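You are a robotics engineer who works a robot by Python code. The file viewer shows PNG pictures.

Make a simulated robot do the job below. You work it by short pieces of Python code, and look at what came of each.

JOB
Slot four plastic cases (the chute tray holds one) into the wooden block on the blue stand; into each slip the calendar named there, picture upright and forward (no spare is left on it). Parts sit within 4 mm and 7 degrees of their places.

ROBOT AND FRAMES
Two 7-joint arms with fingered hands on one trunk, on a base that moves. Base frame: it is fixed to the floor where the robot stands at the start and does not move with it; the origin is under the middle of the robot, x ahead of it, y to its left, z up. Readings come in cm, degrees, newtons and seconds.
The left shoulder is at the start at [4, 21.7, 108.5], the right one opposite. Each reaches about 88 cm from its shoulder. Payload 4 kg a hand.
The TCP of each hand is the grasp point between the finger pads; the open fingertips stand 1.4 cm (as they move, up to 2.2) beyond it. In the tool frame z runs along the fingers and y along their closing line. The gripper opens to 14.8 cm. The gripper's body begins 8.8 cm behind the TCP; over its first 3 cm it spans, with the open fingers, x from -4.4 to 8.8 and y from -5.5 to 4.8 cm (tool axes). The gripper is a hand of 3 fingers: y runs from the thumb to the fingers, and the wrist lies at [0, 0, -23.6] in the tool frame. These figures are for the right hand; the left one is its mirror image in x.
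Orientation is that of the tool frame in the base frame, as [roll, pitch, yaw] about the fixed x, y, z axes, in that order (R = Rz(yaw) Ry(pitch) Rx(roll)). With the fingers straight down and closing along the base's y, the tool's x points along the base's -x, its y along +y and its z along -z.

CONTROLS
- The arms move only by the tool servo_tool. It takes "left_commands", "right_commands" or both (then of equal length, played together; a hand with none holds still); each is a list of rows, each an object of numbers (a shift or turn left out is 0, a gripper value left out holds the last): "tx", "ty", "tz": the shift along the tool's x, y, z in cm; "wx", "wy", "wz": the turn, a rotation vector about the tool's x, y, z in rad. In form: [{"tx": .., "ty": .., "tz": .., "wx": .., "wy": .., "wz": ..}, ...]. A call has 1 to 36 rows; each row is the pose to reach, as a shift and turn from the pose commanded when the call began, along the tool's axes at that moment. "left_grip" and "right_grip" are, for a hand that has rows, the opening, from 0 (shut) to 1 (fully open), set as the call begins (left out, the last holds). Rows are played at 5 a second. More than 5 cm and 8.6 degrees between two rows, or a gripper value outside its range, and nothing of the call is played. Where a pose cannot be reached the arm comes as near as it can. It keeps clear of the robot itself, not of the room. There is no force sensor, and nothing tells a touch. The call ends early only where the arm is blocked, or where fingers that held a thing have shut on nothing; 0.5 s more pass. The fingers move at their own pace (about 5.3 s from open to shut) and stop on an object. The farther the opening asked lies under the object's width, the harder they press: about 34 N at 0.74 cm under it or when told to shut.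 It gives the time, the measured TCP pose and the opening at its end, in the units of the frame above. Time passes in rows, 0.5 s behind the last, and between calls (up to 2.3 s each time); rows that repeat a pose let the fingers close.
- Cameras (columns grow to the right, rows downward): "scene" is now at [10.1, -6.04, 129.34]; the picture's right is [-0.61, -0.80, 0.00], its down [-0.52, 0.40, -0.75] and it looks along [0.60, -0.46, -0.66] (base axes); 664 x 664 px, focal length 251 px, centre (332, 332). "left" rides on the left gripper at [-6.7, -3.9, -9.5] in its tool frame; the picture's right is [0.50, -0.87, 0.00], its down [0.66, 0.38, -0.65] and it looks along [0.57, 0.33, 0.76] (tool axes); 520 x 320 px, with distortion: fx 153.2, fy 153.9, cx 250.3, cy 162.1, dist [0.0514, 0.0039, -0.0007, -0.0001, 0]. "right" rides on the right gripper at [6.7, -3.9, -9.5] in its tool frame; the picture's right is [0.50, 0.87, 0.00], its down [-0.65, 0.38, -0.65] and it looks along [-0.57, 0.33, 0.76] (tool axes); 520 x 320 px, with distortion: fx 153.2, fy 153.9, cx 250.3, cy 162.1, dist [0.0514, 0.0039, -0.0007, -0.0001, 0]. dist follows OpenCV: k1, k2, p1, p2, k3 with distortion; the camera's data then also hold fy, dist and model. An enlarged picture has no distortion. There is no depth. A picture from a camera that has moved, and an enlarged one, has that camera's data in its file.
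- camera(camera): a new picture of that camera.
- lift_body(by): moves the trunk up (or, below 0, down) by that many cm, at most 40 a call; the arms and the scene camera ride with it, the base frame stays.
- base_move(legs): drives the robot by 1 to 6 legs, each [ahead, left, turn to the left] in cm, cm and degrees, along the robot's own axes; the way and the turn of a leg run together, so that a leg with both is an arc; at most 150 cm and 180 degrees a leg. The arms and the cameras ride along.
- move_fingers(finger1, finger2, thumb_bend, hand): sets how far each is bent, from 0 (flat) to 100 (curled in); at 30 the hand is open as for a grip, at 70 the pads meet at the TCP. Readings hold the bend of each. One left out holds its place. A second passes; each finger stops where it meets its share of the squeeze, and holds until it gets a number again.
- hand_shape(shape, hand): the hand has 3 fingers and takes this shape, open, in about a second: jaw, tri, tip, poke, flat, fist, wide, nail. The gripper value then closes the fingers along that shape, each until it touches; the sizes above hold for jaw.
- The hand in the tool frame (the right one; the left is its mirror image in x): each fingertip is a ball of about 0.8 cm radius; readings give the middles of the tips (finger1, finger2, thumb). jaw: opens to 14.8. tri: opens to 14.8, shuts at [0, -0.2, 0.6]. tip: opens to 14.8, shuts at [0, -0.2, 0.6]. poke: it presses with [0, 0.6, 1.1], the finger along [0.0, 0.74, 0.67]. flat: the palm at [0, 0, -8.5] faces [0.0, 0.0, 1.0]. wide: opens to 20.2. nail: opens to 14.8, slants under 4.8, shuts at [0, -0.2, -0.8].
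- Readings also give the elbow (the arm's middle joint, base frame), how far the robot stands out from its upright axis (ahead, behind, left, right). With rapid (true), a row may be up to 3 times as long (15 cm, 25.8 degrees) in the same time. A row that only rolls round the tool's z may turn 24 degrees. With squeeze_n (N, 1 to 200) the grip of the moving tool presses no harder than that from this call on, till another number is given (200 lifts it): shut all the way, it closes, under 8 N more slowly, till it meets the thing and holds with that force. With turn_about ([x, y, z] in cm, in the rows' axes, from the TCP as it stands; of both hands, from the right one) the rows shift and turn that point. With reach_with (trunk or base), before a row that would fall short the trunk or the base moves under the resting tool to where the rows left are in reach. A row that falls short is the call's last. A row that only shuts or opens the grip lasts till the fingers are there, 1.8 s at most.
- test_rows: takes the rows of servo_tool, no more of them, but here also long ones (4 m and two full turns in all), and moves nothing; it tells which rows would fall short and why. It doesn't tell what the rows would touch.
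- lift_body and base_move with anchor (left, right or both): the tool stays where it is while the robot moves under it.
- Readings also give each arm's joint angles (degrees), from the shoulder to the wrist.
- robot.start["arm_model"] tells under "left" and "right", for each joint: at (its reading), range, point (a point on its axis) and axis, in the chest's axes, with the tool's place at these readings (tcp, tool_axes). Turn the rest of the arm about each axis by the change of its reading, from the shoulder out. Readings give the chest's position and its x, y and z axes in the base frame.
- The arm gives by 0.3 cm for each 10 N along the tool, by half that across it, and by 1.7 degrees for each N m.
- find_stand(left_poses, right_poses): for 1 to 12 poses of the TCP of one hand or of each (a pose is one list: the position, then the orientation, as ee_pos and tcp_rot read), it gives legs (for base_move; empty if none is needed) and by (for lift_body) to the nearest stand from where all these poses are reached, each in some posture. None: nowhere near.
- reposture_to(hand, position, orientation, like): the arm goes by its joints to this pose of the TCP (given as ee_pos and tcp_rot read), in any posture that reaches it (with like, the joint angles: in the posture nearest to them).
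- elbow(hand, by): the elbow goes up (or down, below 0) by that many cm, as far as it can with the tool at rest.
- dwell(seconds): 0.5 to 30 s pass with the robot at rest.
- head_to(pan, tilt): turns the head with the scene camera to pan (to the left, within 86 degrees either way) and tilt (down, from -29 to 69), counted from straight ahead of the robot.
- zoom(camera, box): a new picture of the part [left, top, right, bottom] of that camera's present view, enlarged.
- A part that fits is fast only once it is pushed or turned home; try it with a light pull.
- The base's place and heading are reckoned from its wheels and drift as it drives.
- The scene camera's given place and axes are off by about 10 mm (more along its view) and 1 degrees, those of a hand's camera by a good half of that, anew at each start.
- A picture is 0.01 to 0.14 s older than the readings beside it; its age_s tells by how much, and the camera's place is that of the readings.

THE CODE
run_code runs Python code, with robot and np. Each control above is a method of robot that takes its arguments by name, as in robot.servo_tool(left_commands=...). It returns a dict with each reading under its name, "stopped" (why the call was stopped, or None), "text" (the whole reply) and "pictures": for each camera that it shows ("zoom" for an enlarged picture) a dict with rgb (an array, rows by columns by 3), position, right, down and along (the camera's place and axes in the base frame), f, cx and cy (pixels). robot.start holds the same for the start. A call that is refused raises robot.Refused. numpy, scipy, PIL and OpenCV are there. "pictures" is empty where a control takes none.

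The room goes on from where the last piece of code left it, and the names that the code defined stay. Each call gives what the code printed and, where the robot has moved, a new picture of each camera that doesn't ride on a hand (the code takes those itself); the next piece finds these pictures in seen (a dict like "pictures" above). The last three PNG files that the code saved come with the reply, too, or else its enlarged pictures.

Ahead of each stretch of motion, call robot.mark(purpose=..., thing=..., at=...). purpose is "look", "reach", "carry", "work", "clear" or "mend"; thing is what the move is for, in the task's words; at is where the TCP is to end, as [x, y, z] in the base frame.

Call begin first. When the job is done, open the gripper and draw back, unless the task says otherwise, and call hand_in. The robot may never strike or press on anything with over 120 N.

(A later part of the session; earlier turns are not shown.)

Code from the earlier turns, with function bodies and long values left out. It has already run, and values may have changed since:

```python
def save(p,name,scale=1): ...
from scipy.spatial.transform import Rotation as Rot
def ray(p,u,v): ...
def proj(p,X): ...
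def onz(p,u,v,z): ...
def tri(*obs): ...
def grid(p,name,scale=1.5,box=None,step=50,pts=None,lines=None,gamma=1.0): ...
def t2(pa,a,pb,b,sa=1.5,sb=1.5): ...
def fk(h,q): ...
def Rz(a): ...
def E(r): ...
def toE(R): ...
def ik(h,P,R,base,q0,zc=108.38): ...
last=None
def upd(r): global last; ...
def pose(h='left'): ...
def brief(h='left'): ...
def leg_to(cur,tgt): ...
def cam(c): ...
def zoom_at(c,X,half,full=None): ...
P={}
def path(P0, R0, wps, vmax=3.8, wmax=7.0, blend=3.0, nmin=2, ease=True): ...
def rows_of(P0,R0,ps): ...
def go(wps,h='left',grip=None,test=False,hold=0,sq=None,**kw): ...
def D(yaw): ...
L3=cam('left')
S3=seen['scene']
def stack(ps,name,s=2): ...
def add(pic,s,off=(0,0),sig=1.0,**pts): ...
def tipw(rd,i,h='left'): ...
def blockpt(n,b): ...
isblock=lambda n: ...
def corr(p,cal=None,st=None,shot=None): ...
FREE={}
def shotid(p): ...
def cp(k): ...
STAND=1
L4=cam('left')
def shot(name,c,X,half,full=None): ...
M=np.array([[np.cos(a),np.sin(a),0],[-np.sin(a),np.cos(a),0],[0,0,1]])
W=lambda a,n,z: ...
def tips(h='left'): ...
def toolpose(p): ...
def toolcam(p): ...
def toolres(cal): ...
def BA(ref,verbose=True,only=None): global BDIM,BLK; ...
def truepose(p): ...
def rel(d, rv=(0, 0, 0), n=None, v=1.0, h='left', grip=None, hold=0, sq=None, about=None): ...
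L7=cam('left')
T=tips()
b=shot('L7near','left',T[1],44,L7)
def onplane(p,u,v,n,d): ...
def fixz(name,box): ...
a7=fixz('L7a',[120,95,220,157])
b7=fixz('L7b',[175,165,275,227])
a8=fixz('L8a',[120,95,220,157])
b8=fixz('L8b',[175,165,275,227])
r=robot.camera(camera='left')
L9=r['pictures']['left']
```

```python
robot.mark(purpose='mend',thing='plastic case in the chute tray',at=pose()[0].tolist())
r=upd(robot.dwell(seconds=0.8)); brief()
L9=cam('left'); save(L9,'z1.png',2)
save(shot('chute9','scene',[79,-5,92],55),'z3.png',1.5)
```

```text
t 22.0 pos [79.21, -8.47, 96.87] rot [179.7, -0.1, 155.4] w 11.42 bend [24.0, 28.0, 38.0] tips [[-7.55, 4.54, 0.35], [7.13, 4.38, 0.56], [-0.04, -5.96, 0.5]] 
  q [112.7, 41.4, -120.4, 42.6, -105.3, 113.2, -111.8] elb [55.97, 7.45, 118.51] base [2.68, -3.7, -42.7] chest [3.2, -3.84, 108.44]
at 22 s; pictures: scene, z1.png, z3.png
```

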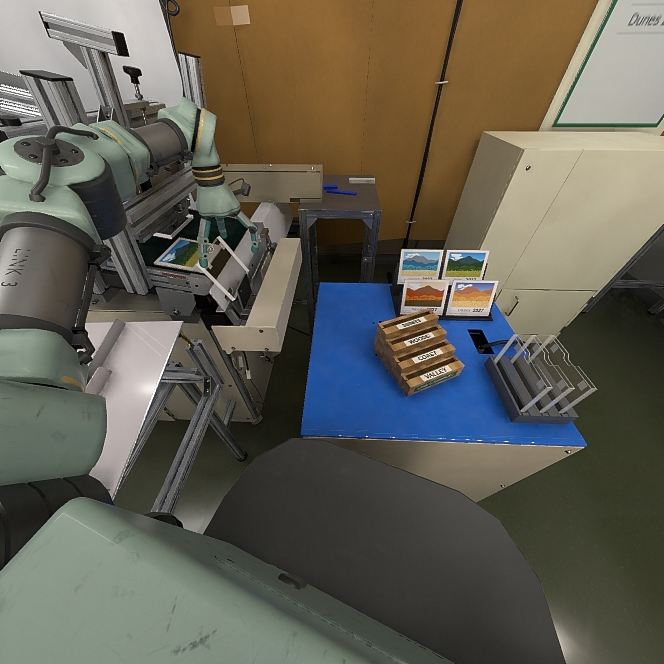

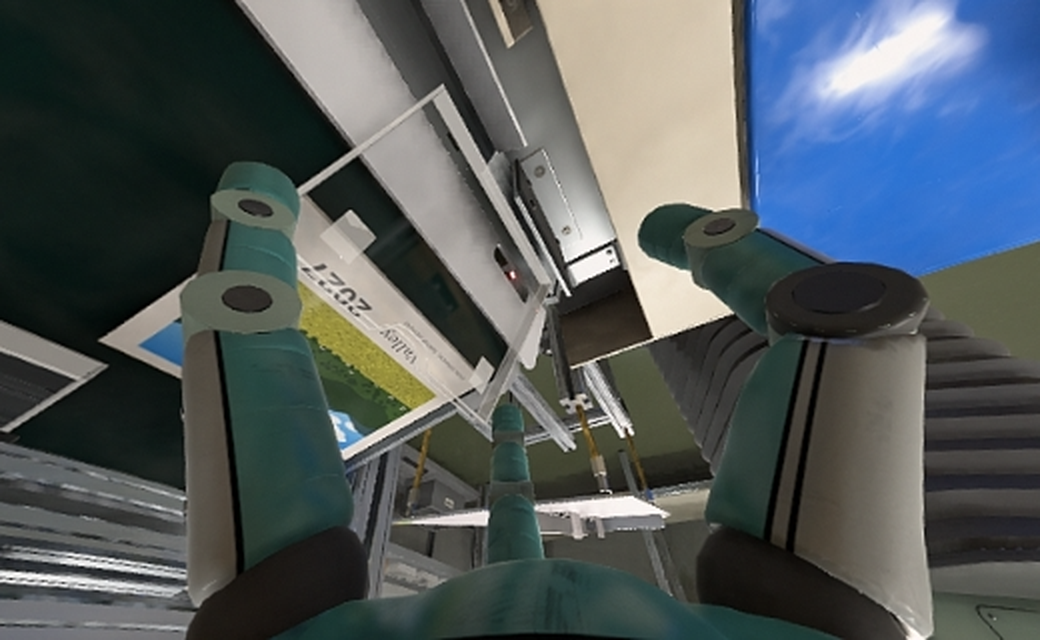

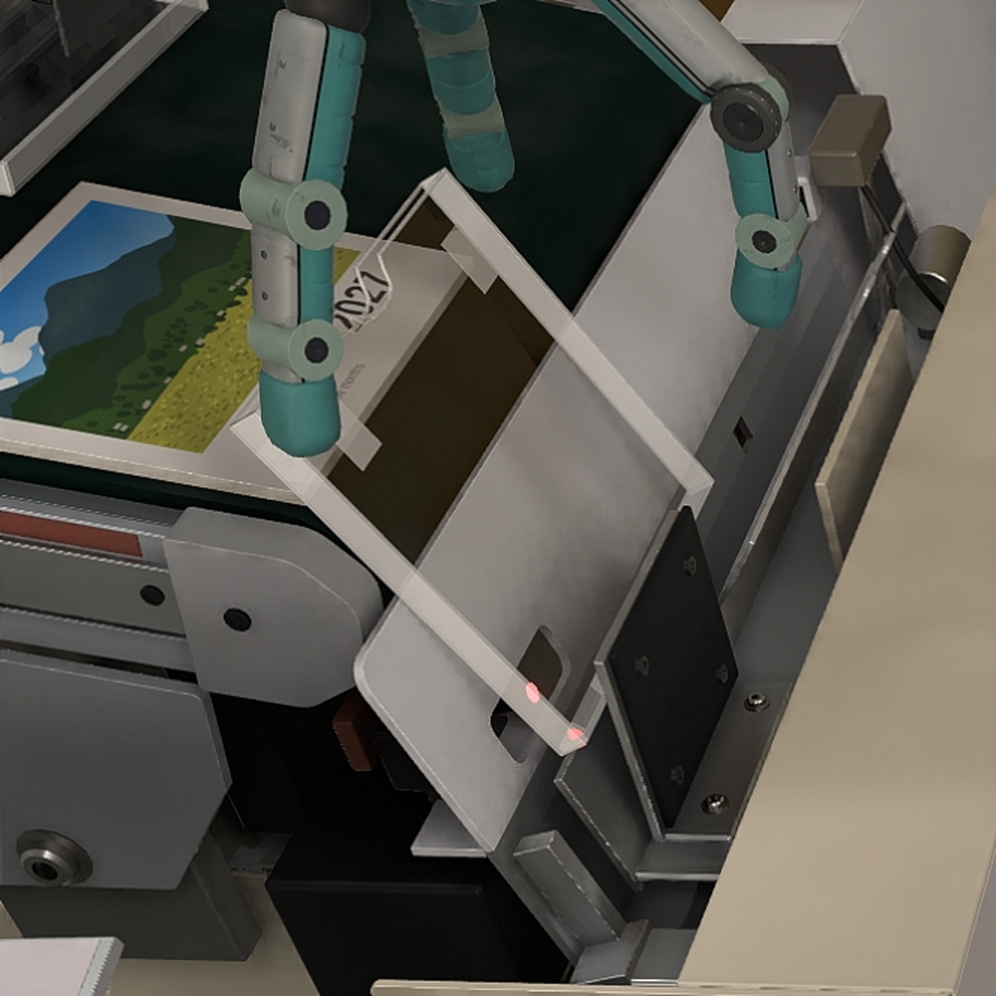

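```python
a=shot('L9bot','left',W(78,25.5,86),75,L9); b=shot('L9top','left',W(70,31,95),55,L9); stack([a,b],'z1.png')
grid(P['chute9'],'z2.png',4,[100,230,420,520])
```

```text
at 22 s; pictures: z1.png, z2.png
```

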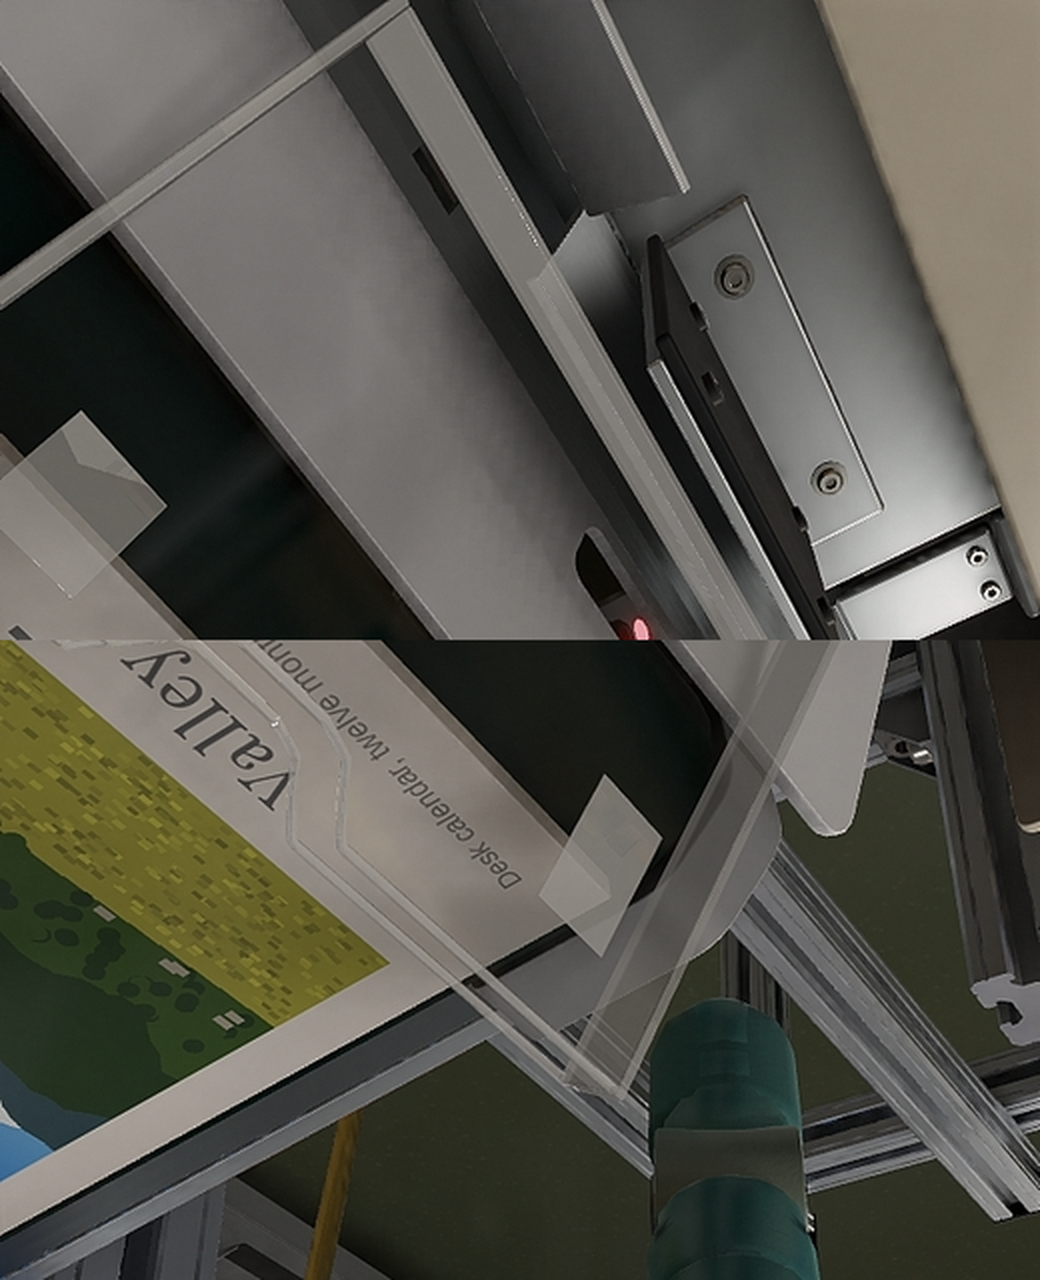

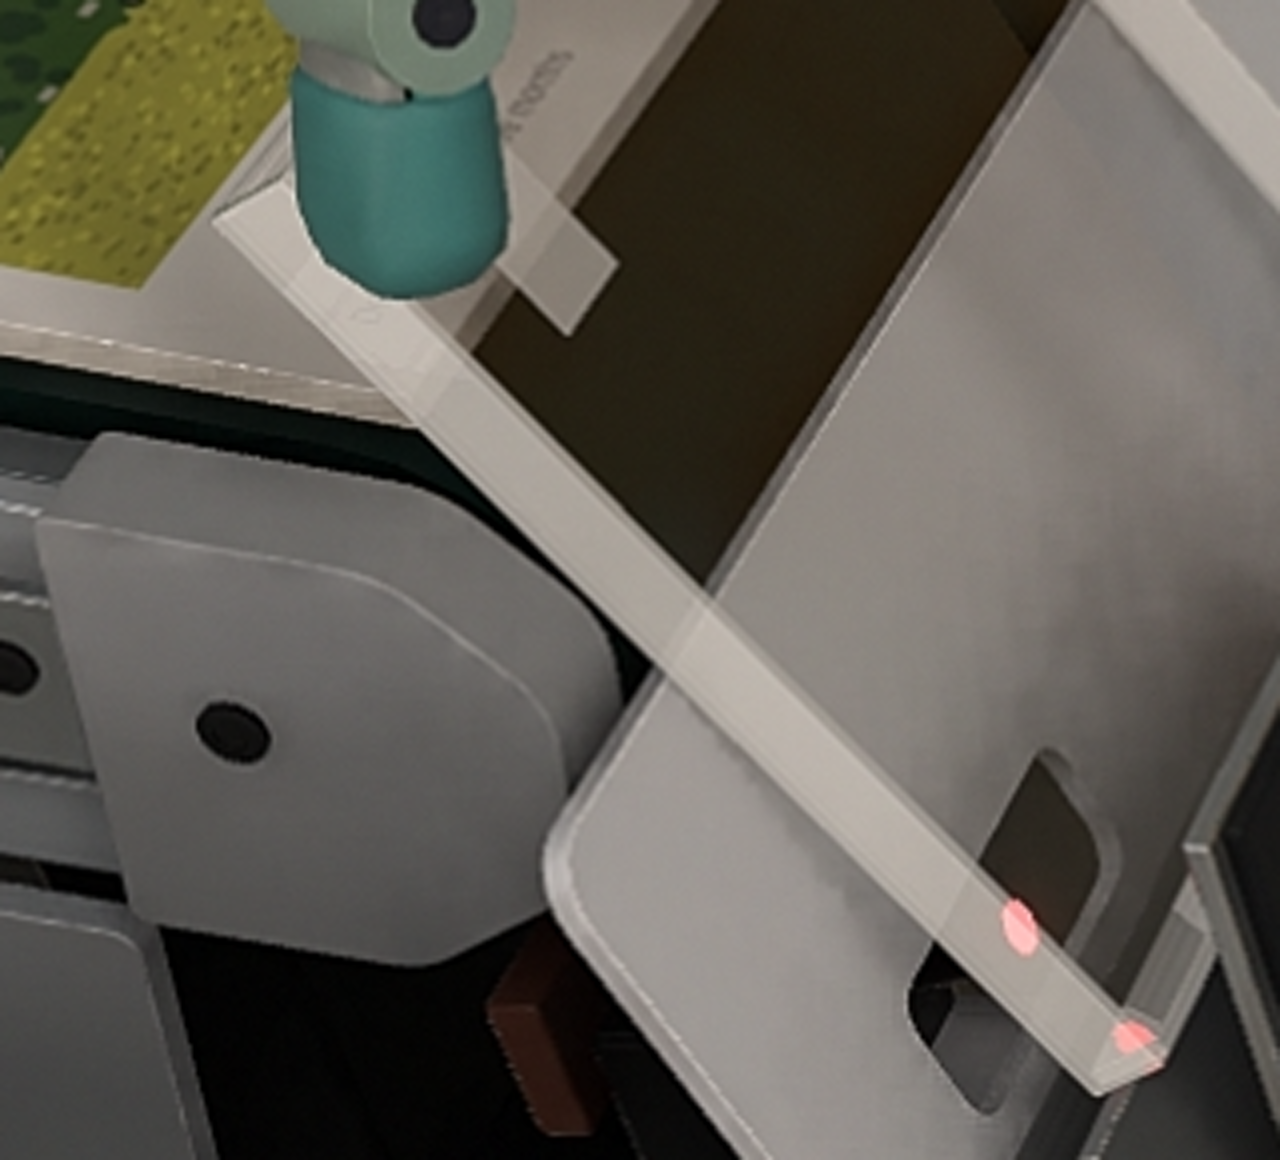

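```python
add('L9bot',2,sc1=(829,480),sc2=(734,275),h1=(712,386),h2=(699,316),led=(641,629),dFBf=(407,-1),dtab3=(168,506))
add('L9top',2,off=(0,640),dNTb=(566,1082),dNTf=(620,1104),picNR=(390,964))
add('chute9',1.5,sc1=(715,803),sc2=(757,702),dFBf=(714,482),led=(532,692),h1=(690,565),h2=(722,673))
add('chute9',4,off=(-400,-920),dNTb=(213,219),dNTf=(283,177),picNR=(139,289))
add('L4near',2,off=(0,640)); 
L4['cam']='left';L4['stand']=1;L4['read']=P['L4near']['read'];P['L4']=L4
add('L4',2,sig=1.0,calNR=(457,416),calFL=(29,393))
BA(1,False)
for n in 'dNTb dNTf dFBf picNR calNR calFL'.split(): print(n,M@FREE[n])
q=cp('chute9'); aN=(M@FREE['dNTb'])[0]
for nm,uv,a_ in (('NBb',(565,756),aN),('NBf',(588,741),aN),('FTb',(420,185),aN+14.3),('FTf',(445,168),aN+14.3),('FBf',(714,482),aN+14.3)):
    print(nm,M@onplane(q,uv[0]/1.5,uv[1]/1.5,M[0],a_))
t,R=truepose(P['L9bot']); print(M@t,toE(R)); print((t+np.array(last['left_fingertips'])@R.T)@M.T)
```

```text
scene [ 0.2  -0.22  0.52 -1.02 -0.03  0.04] +- [0.13 0.13 0.14 0.11 0.11 0.1 ]
left [-0.4   0.03 -0.18 -0.01 -0.91  0.11] +- [0.05 0.1  0.08 0.15 0.1  0.1 ]
right [-0.16  0.05  0.28  0.12 -0.43 -0.13] +- [0.21 0.18 0.18 0.13 0.14 0.11]
BLK [ 35.9  -46.61  71.98  -0.01] [0.1  0.1  0.12 0.11] BDIM [16.42  4.23  2.    4.35  4.18  8.53  0.16  1.77]
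stand 0 [ 0.08  0.08 -0.53]
L4 rms 4.00 [('calNR', 4.1), ('calFL', 3.9)] [ 0.14  0.11  0.   -0.02  0.02 -0.11]
L4far rms 0.41 [] [ 0.14  0.11  0.   -0.02  0.02 -0.11]
L4mid rms 0.61 [] [ 0.14  0.11  0.   -0.02  0.02 -0.11]
L4near rms 0.86 [] [ 0.14  0.11  0.   -0.02  0.02 -0.11]
L5mid rms 0.34 [] [-0.06  0.14 -0.07  0.01 -0.03  0.03]
L5near rms 0.36 [] [-0.06  0.14 -0.07  0.01 -0.03  0.03]
L5tab rms 0.43 [] [-0.06  0.14 -0.07  0.01 -0.03  0.03]
L9bot rms 0.74 [] [ 0.02  0.09  0.06  0.01 -0.01 -0.01]
L9top rms 0.48 [] [ 0.02  0.09  0.06  0.01 -0.01 -0.01]
Lblock2 rms 0.49 [] [-0.06  0.02  0.03  0.01  0.02  0.02]
Lblock3 rms 0.45 [] [ 0.14  0.09 -0.04  0.01 -0.02 -0.02]
Lchute3 rms 0.72 [] [ 0.14  0.09 -0.04  0.01 -0.02 -0.02]
Rblock0 rms 0.63 [] [ 0.02 -0.01  0.01 -0.02 -0.03  0.01]
Rblock2 rms 1.06 [('t2FL', 2.2), ('t3FL', 2.4)] [ 0.02  0.01 -0.05  0.02  0.01 -0.01]
Rrack0 rms 0.58 [] [-0.02 -0.01  0.04 -0.01  0.01 -0.  ]
Rrack2 rms 0.58 [] [ 0.02  0.01 -0.05  0.02  0.01 -0.01]
block0 rms 0.83 [] [ 0.01  0.02 -0.    0.01  0.   -0.01]
block2 rms 0.91 [] [ 0.08  0.02 -0.01  0.04 -0.06  0.01]
chute3 rms 0.53 [] [-0.04 -0.01  0.03 -0.    0.03 -0.02]
chute4 rms 2.03 [('plk', 2.3), ('tip4_0', 4.3), ('tip4_1', 2.7), ('tip4_2', 5.6)] [-0.03 -0.01 -0.   -0.03  0.01  0.02]
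chute5 rms 0.42 [] [-0.01 -0.03 -0.02 -0.    0.01 -0.  ]
chute9 rms 0.52 [] [-0.01 -0.03 -0.02 -0.    0.01 -0.  ]
hand3 rms 2.85 [('tip3_0', 3.4), ('tip3_1', 2.9), ('tip3_2', 2.1)] [-0.04 -0.01  0.03 -0.    0.03 -0.02]
rack0 rms 0.74 [] [ 0.01  0.02 -0.    0.01  0.   -0.01]
rack2 rms 0.31 [] [ 0.08  0.02 -0.01  0.04 -0.06  0.01]
tool [ 1.24  0.42  1.08  0.03 -0.21 -0.64]
dNTb [68.83 31.9  96.04]
dNTf [68.8  31.02 96.58]
dFBf [83.07 25.21 85.45]
picNR [70.31 34.02 94.33]
calNR [69.91 31.34 93.42]
calFL [83.39 42.74 95.73]
NBb [68.83 26.12 84.98]
NBf [68.83 25.25 85.58]
FTb [83.13 31.89 95.91]
FTf [83.13 30.92 96.47]
FBf [83.13 25.23 85.41]
[75.68 25.17 96.94] [179.63   0.06 155.42]
[[83.24 29.71 96.62]
 [68.56 29.57 96.4 ]
 [75.71 19.22 96.4 ]]
at 22 s; pictures: none, as the robot has not moved
```

```python
for p,c in ((S3,'scene'),(L3,'left'),(L9,'left')): p['cam']=c; p['stand']=1
ln=[]
for n_ in (40,44):
    for z_ in (104,110,120): ln.append((W(64,n_,z_),W(105,n_,z_)))
    ln.append((W(64,n_,90),W(64,n_,130))); ln.append((W(105,n_,90),W(105,n_,130)))
grid(cp(S3),'z1.png',4,[40,90,290,320],lines=ln)
grid(cp(L3),'z2.png',4,[0,150,200,320],lines=ln)
save(shot('gantry9','scene',W(75,35,113),85),'z3.png',1.5)
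```

```text
Traceback (most recent call last):
  File "code33", line 8, in <module>
    grid(cp(L3),'z2.png',4,[0,150,200,320],lines=ln)
    ~~~~^^^^^^^^^^^^^^^^^^^^^^^^^^^^^^^^^^^^^^^^^^^^
  File "code6", line 41, in grid
    for i in range(7): cv2.line(im,T(q[i]),T(q[i+1]),(0,255,0),1,cv2.LINE_AA,4)
                       ~~~~~~~~^^^^^^^^^^^^^^^^^^^^^^^^^^^^^^^^^^^^^^^^^^^^^^^^
cv2.error: OpenCV(4.12.0) :-1: error: (-5:Bad argument) in function 'line'
> Overload resolution failed:
>  - Can't parse 'pt2'. Sequence item with index 0 has a wrong type
>  - Can't parse 'pt2'. Sequence item with index 0 has a wrong type
at 22 s; pictures: z1.png
```

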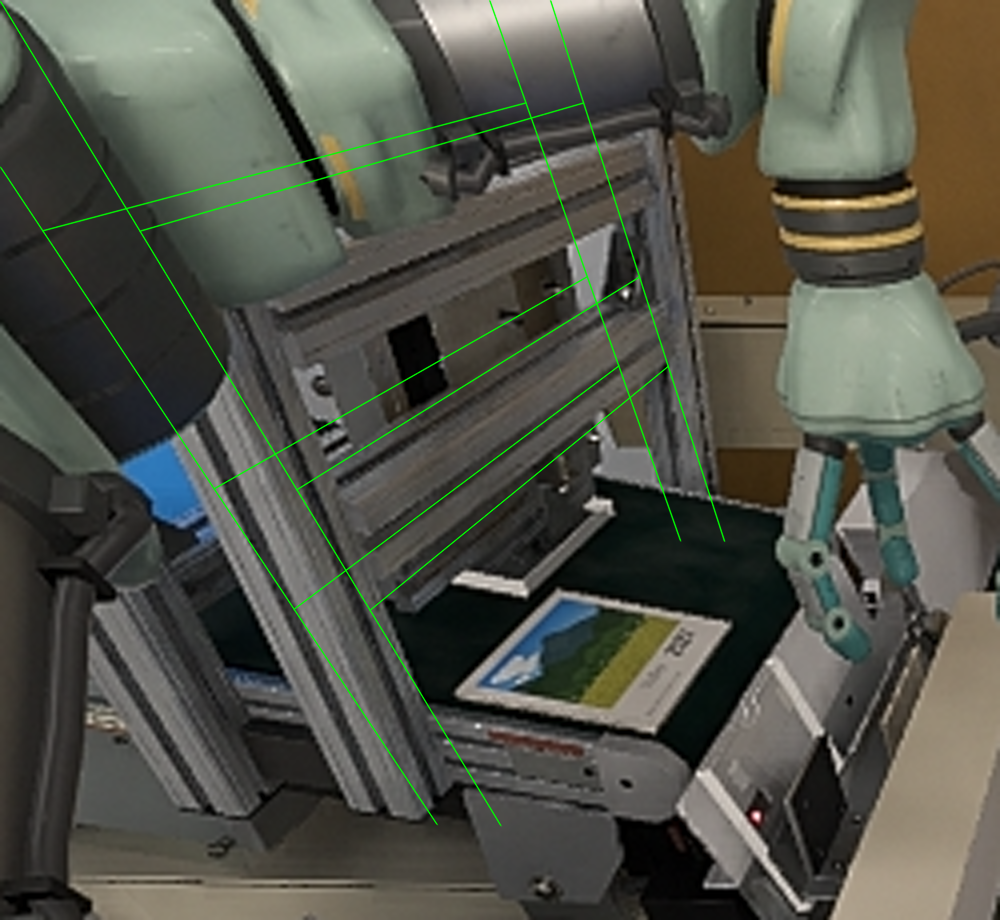

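```python
q=cp(S3)
for uv,a_ in (((425,815),64),((250,310),64),((285,300),68),((350,480),68),((655,135),108),((715,500),112),((672,135),112)):
    print(uv,M@onplane(q,40+uv[0]/4,90+uv[1]/4,M[0],a_))
save(shot('gantry9','scene',W(75,33,113),85),'z3.png',1.5)
base=last['robot x, y, heading']; q0=last['left_joint angles']
for zc in (108.44,113.4):
    qq,e,pts=ik('left',W(75.95,31.6,95.6),D(155.5),base,q0,zc); print(qq,e); print(pts@M.T)
go([(W(75.95,26,99.5),D(155.5)),(W(75.95,31.6,99),D(155.5)),(W(75.95,31.6,95.6),D(155.5))],test=True,blend=1)
```

```text
(425, 815) [64.   44.37 90.74]
(250, 310) [ 64.    37.32 117.3 ]
(285, 300) [ 68.    38.79 116.76]
(350, 480) [ 68.    40.5  108.96]
(655, 135) [108.    36.99 117.97]
(715, 500) [112.    43.01  90.88]
(672, 135) [112.    37.43 117.51]
[ 109.08   42.05 -121.88   30.28 -104.59  113.97 -124.53] 0.00344513612664701
[[ 12.57  10.87 108.51]
 [ 14.76  17.52 108.49]
 [ 24.35  22.11 111.17]
 [ 48.16  30.32 116.47]
 [ 57.11  32.61 118.14]
 [ 75.94  31.6  119.17]
 [ 75.94  31.6  113.67]]
[ 104.67   45.06 -118.88   36.22 -103.14  106.59 -117.54] 0.0010212658750240109
[[ 12.57  10.87 113.47]
 [ 14.76  17.53 113.45]
 [ 24.29  22.56 115.43]
 [ 48.01  31.87 119.1 ]
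 [ 57.19  33.68 119.85]
 [ 75.95  31.6  119.17]
 [ 75.95  31.6  113.67]]
6 every row is in reach
left fingertips at the last pose, as now bent (base frame): [[91.0, -1.6, 95.3], [77.5, 4.3, 95.1], [79.8, -8.1, 95.2]]
at 22 s; pictures: scene, z3.png
```

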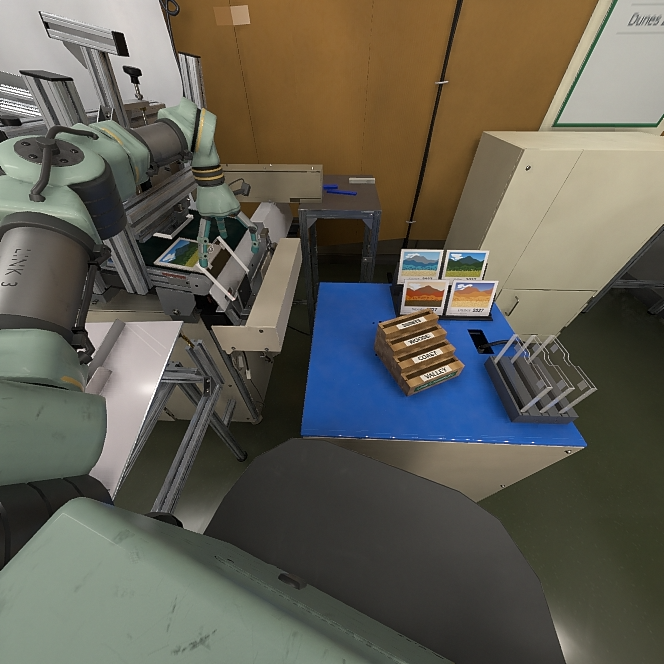

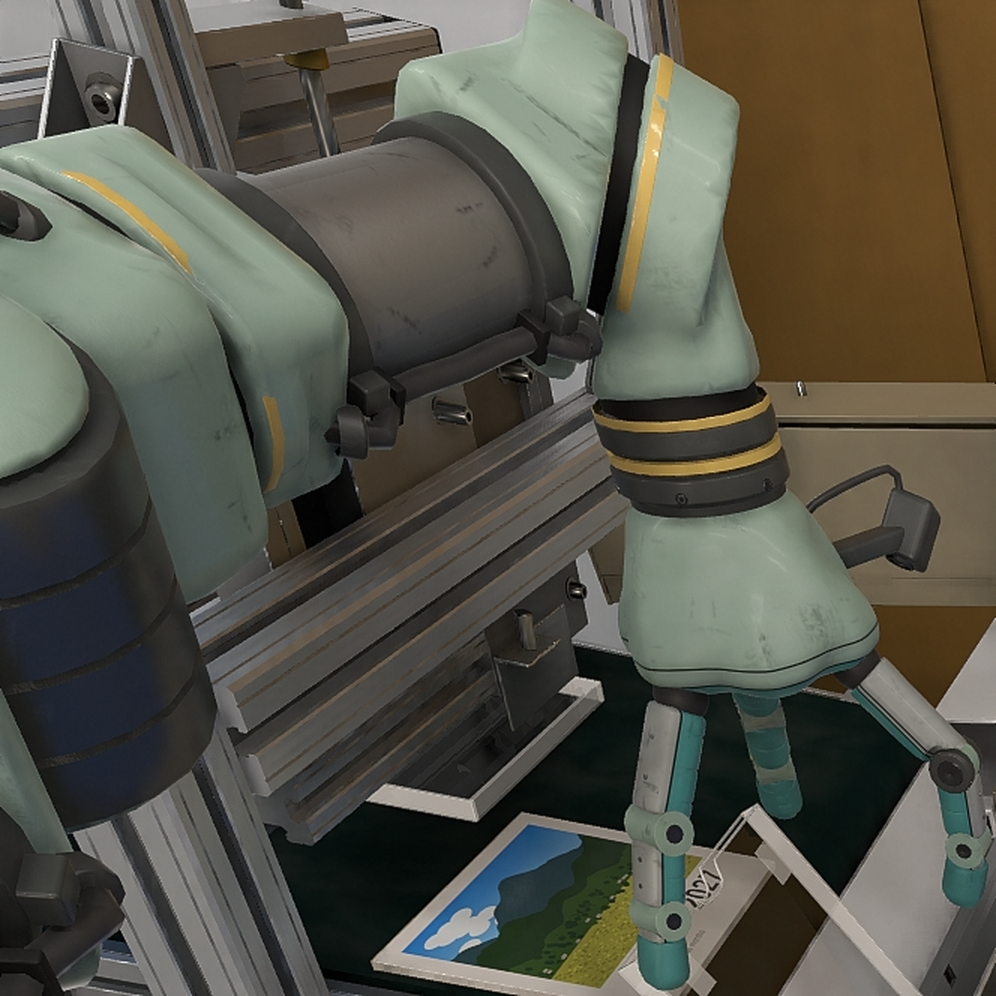

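```python
def lean(ax,deg,R): return Rot.from_rotvec(np.array(ax)*np.radians(deg)).as_matrix()@R
Rg=lean(M[0],10,D(155.5)); print(M@Rg[:,2])
robot.mark(purpose='mend',thing='plastic case in the chute tray',at=W(75.95,31.2,95.5).tolist())
r=go([(W(75.8,25.3,98.8),lean(M[0],1,D(155.5)),1.0),(W(75.95,31.6,98.6),Rg,1.0)],grip=0.34,blend=1.2,sq=14)
print(tips()@M.T)
L10=cam('left'); save(L10,'z1.png',2)
save(shot('chute10','scene',W(76,30,95),55),'z3.png',1.5)
```

```text
[ 0.    0.17 -0.98]
9 rows; err [-0.12  0.02  0.05] [-0.18  0.08  0.3 ]
t 24.4 pos [82.1, -2.72, 98.65] rot [170.2, 0.0, 155.8] w 4.79 bend [61.0, 61.0, 56.0] tips [[-2.18, 1.28, 0.43], [2.23, 1.33, 0.41], [-0.07, -3.09, 0.38]] 
  q [114.5, 39.7, -127.8, 35.0, -110.6, 116.3, -121.2] elb [55.63, 6.54, 119.09] base [2.68, -3.7, -42.7] chest [3.2, -3.84, 108.44]
[[78.01 32.92 98.44]
 [73.6  32.94 98.47]
 [75.92 28.59 97.75]]
at 24 s; pictures: scene, z1.png, z3.png
```

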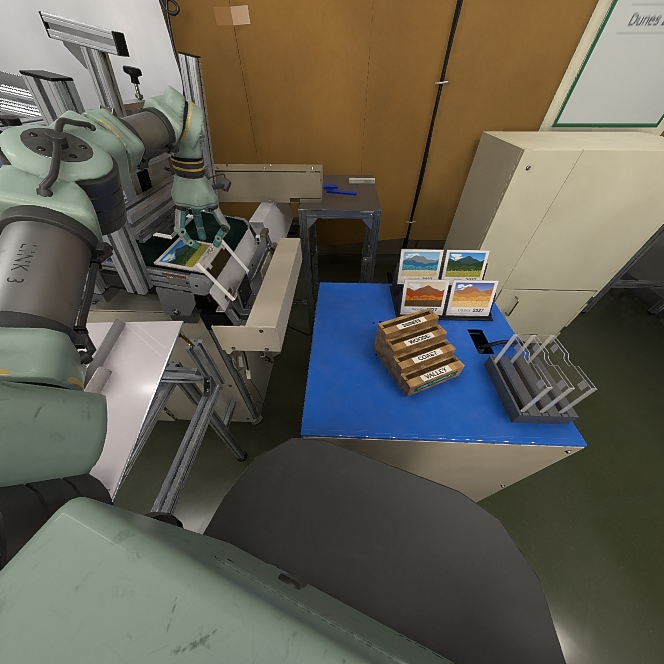

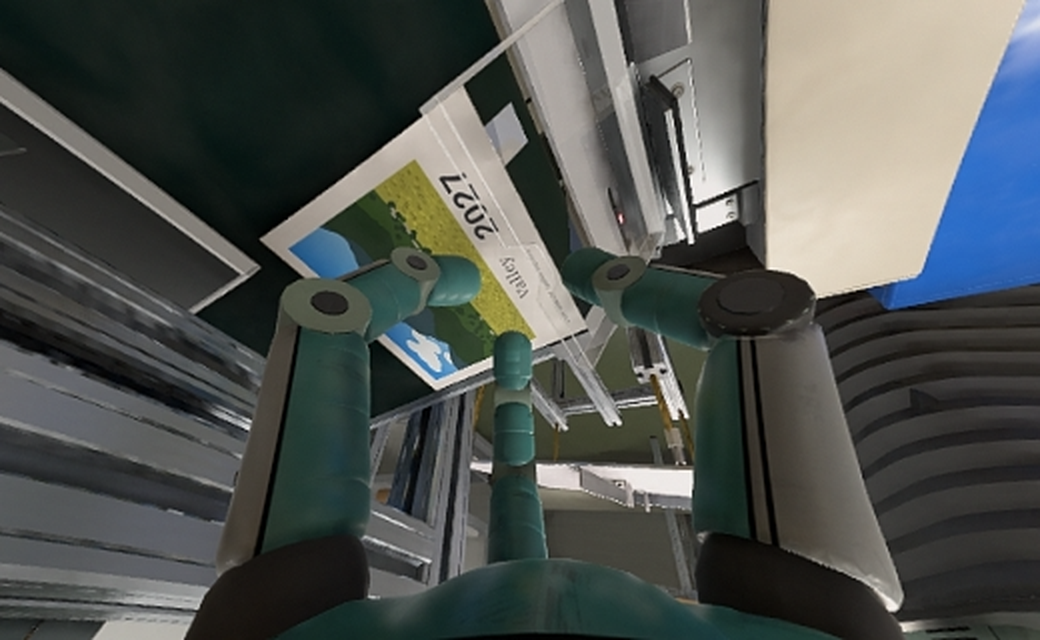

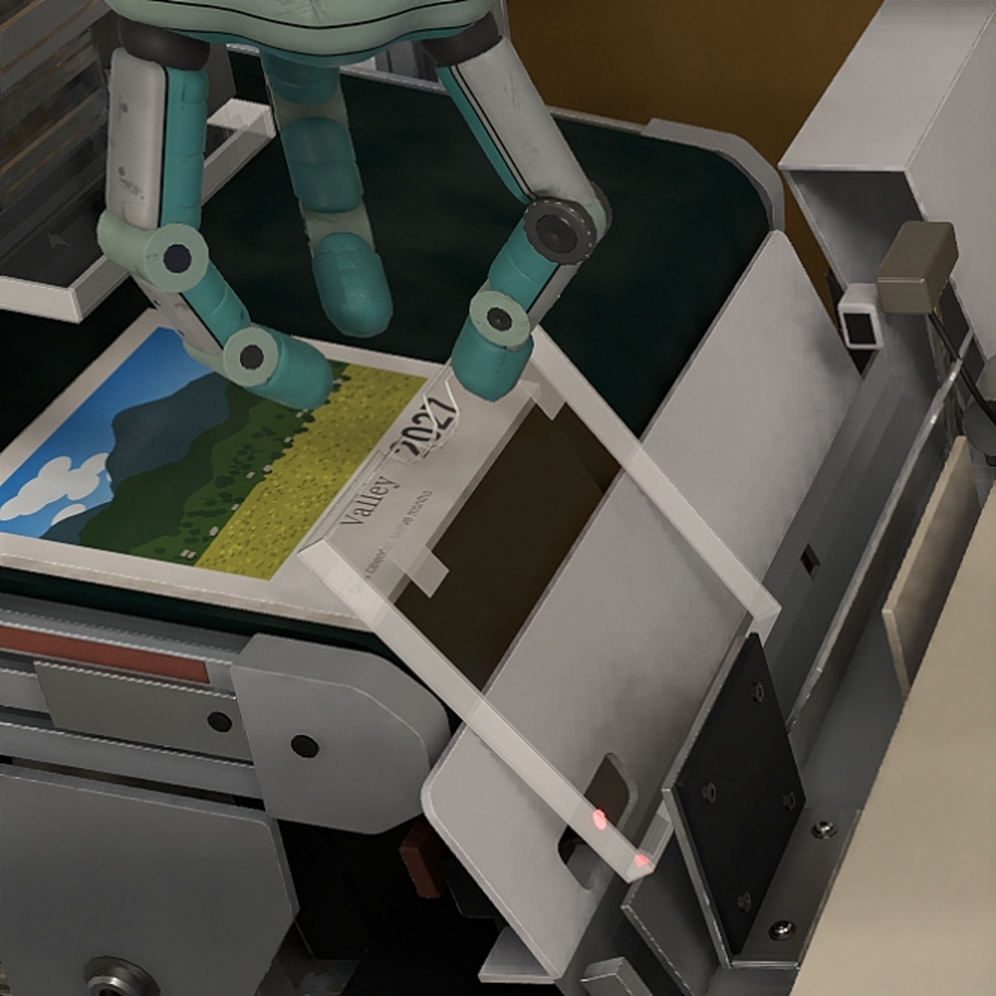

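```python
P0,R0=pose()
r=go([(P0+W(0.1,0.15,-2.0),R0,0.8),(P0+W(0.12,-0.2,-3.4),R0,0.5)],blend=0.6)
print(tips()@M.T)
L11=cam('left'); save(L11,'z1.png',2)
save(shot('chute11','scene',W(76,30,95),55),'z3.png',1.5)
```

```text
6 rows; err [0.12 0.07 0.19] [ 0.09 -0.04 -0.1 ]
t 25.9 pos [82.25, -2.88, 95.44] rot [170.1, 0.0, 155.7] w 5.14 bend [56.0, 56.0, 56.0] tips [[-2.88, 1.71, 0.63], [2.96, 1.69, 0.59], [0.0, -3.31, 0.57]] 
  q [111.9, 41.7, -125.7, 39.3, -110.1, 111.8, -115.7] elb [55.89, 7.65, 117.55] base [2.68, -3.7, -42.7] chest [3.2, -3.84, 108.44]
[[78.91 33.29 95.11]
 [73.07 33.24 95.15]
 [76.05 28.33 94.31]]
at 26 s; pictures: scene, z1.png, z3.png
```

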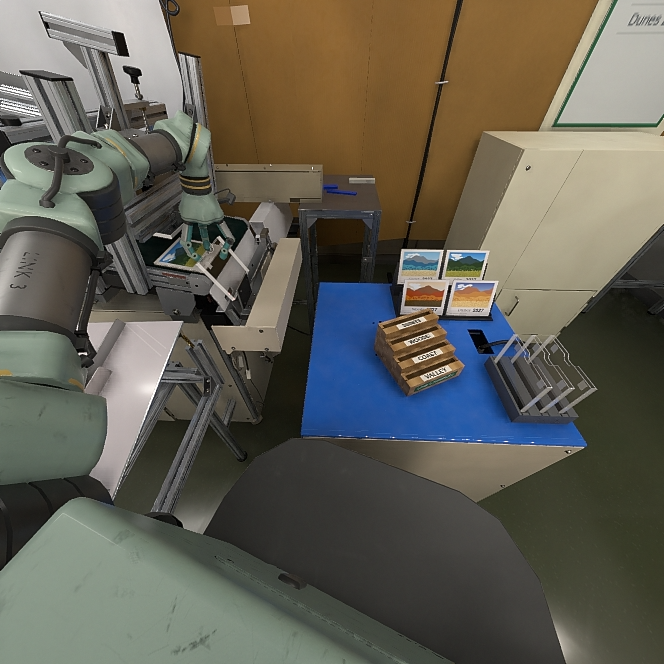

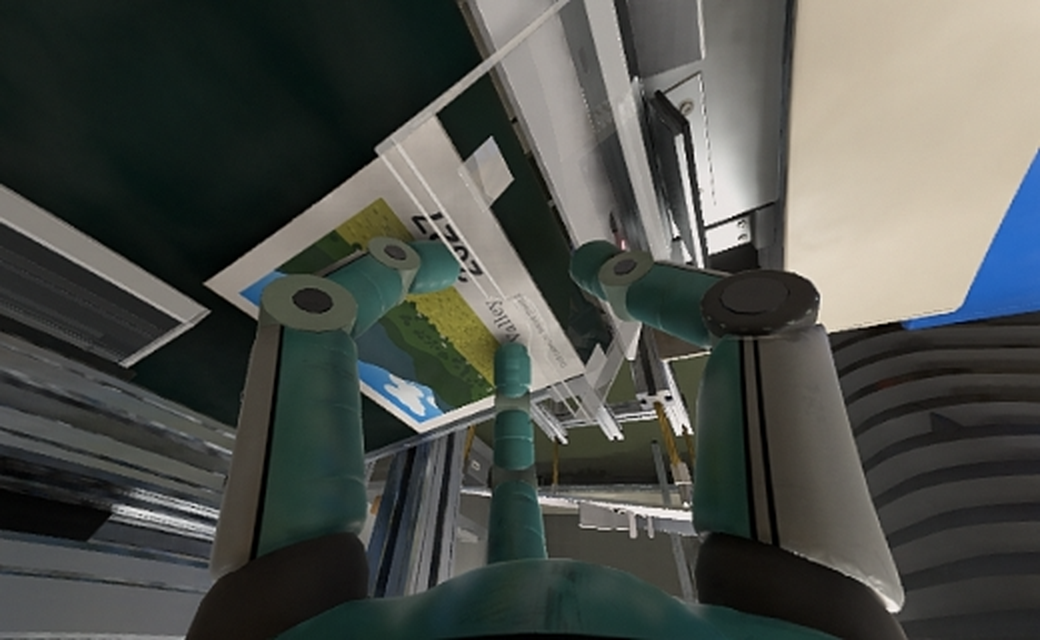

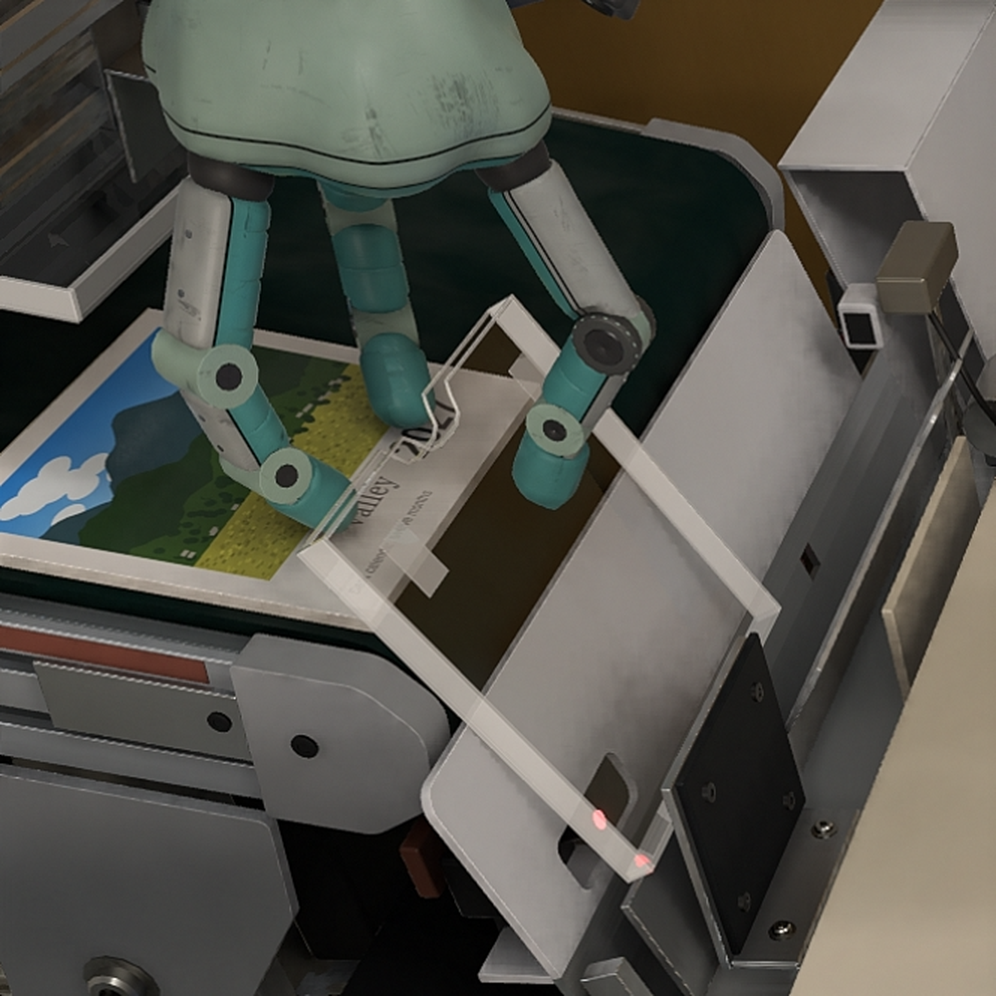

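```python
r=rel(W(0,-0.6,-0.25),n=1,v=1.0,grip=0.0,hold=3)
print(tips()@M.T)
L12=cam('left'); save(L12,'z1.png',2)
save(shot('chute12','scene',W(76,30,95),55),'z3.png',1.5)
```

```text
5 rows; err [ 0.06 -0.18  0.14] [ 0.09 -0.04 -0.  ]
t 27.4 pos [82.06, -3.61, 95.33] rot [170.0, 0.0, 155.7] w 2.6 bend [64.0, 64.0, 62.0] tips [[-1.67, 0.97, 0.62], [1.73, 1.0, 0.64], [0.03, -2.31, 0.6]] 
  q [111.6, 41.4, -125.4, 39.9, -110.0, 111.5, -114.5] elb [56.08, 7.36, 117.5] base [2.68, -3.7, -42.7] chest [3.12, -3.84, 108.44]
[[77.83 31.81 94.89]
 [74.43 31.83 94.87]
 [76.15 28.57 94.34]]
at 27 s; pictures: scene, z1.png, z3.png
```

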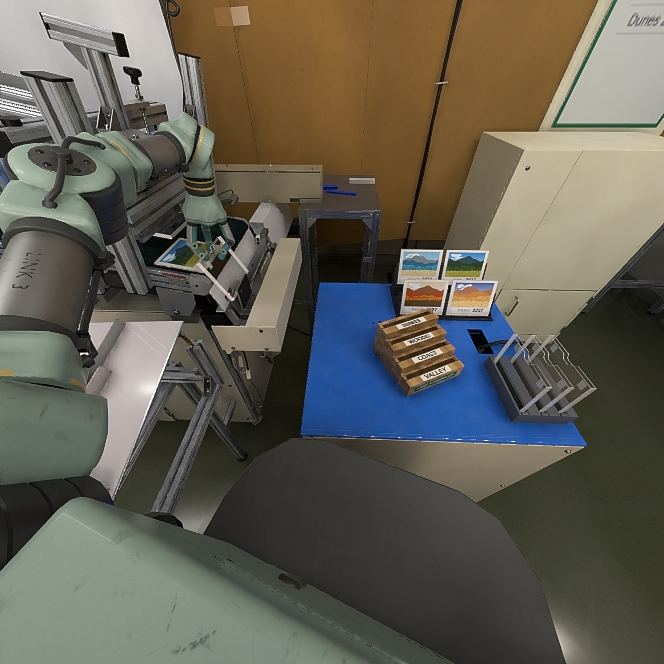

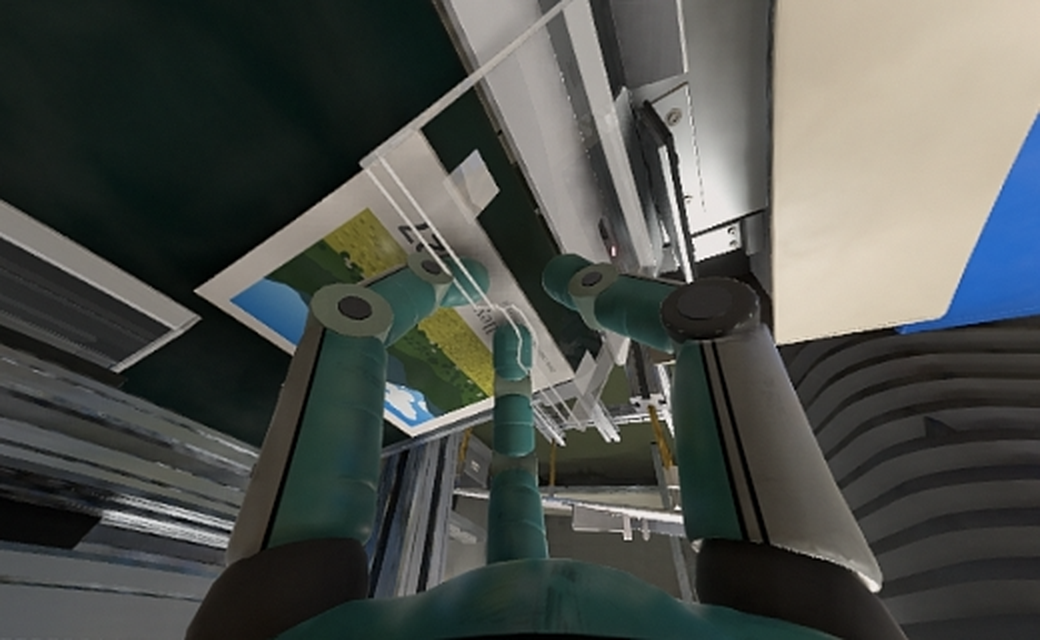

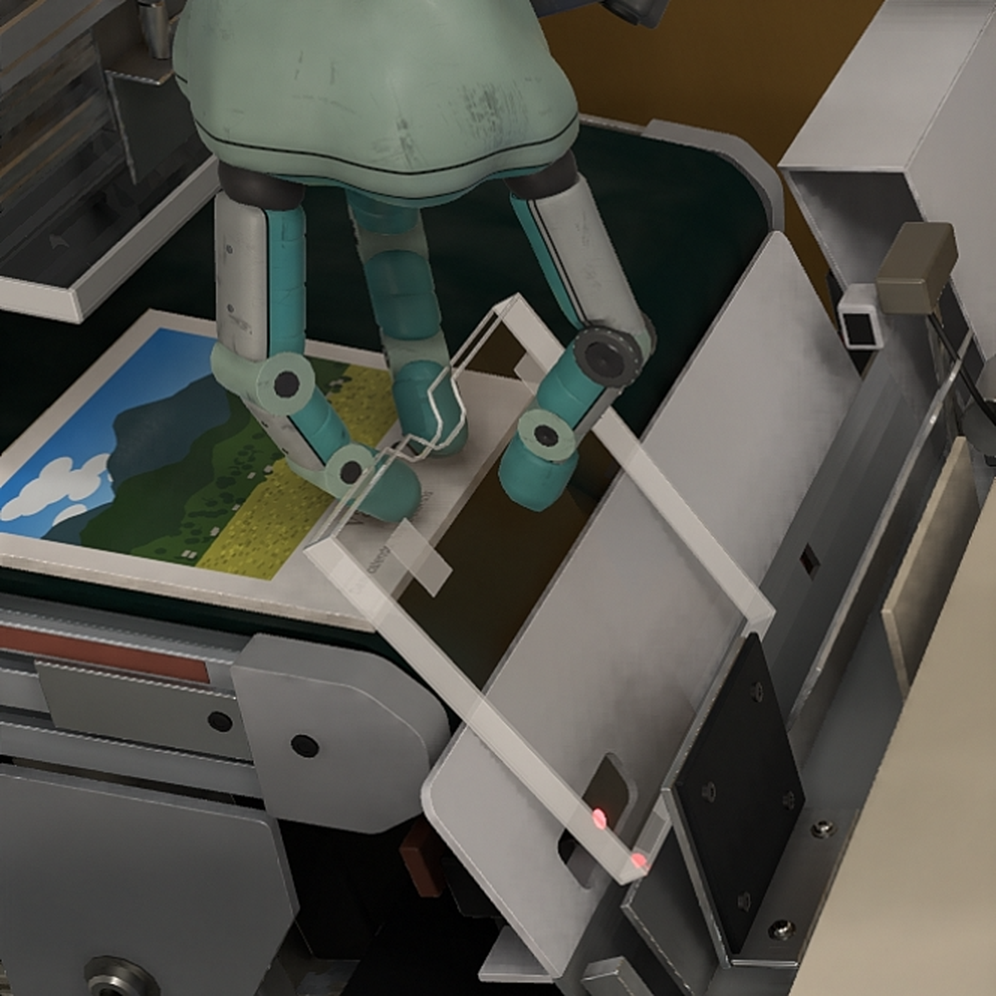

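```python
robot.mark(purpose='carry',thing='plastic case from the chute tray',at=W(76,27.4,96.8).tolist())
r=go([(W(76.1,28.8,95.6),lean(M[0],4,D(155.5)),0.4),(W(76.1,27.4,96.8),D(155.5),0.5)],blend=0.6)
print(tips()@M.T)
L13=cam('left'); save(L13,'z1.png',2)
save(shot('chute13','scene',W(76,28,94),55),'z3.png',1.5)
```

```text
13 rows; err [ 0.03  0.21 -0.37] [0.17 0.14 0.2 ]
t 30.6 pos [80.64, -6.42, 96.43] rot [179.9, -0.2, 155.7] w 1.78 bend [71.0, 72.0, 62.0] tips [[-0.68, 0.31, 0.26], [0.33, 0.24, 0.38], [-0.12, -2.06, 0.49]] 
  q [111.5, 41.4, -121.4, 36.9, -104.6, 113.8, -117.4] elb [55.98, 7.23, 117.69] base [2.68, -3.7, -42.7] chest [3.21, -3.84, 108.44]
[[76.72 27.91 96.17]
 [75.71 27.84 96.05]
 [76.17 25.54 95.94]]
at 31 s; pictures: scene, z1.png, z3.png
```

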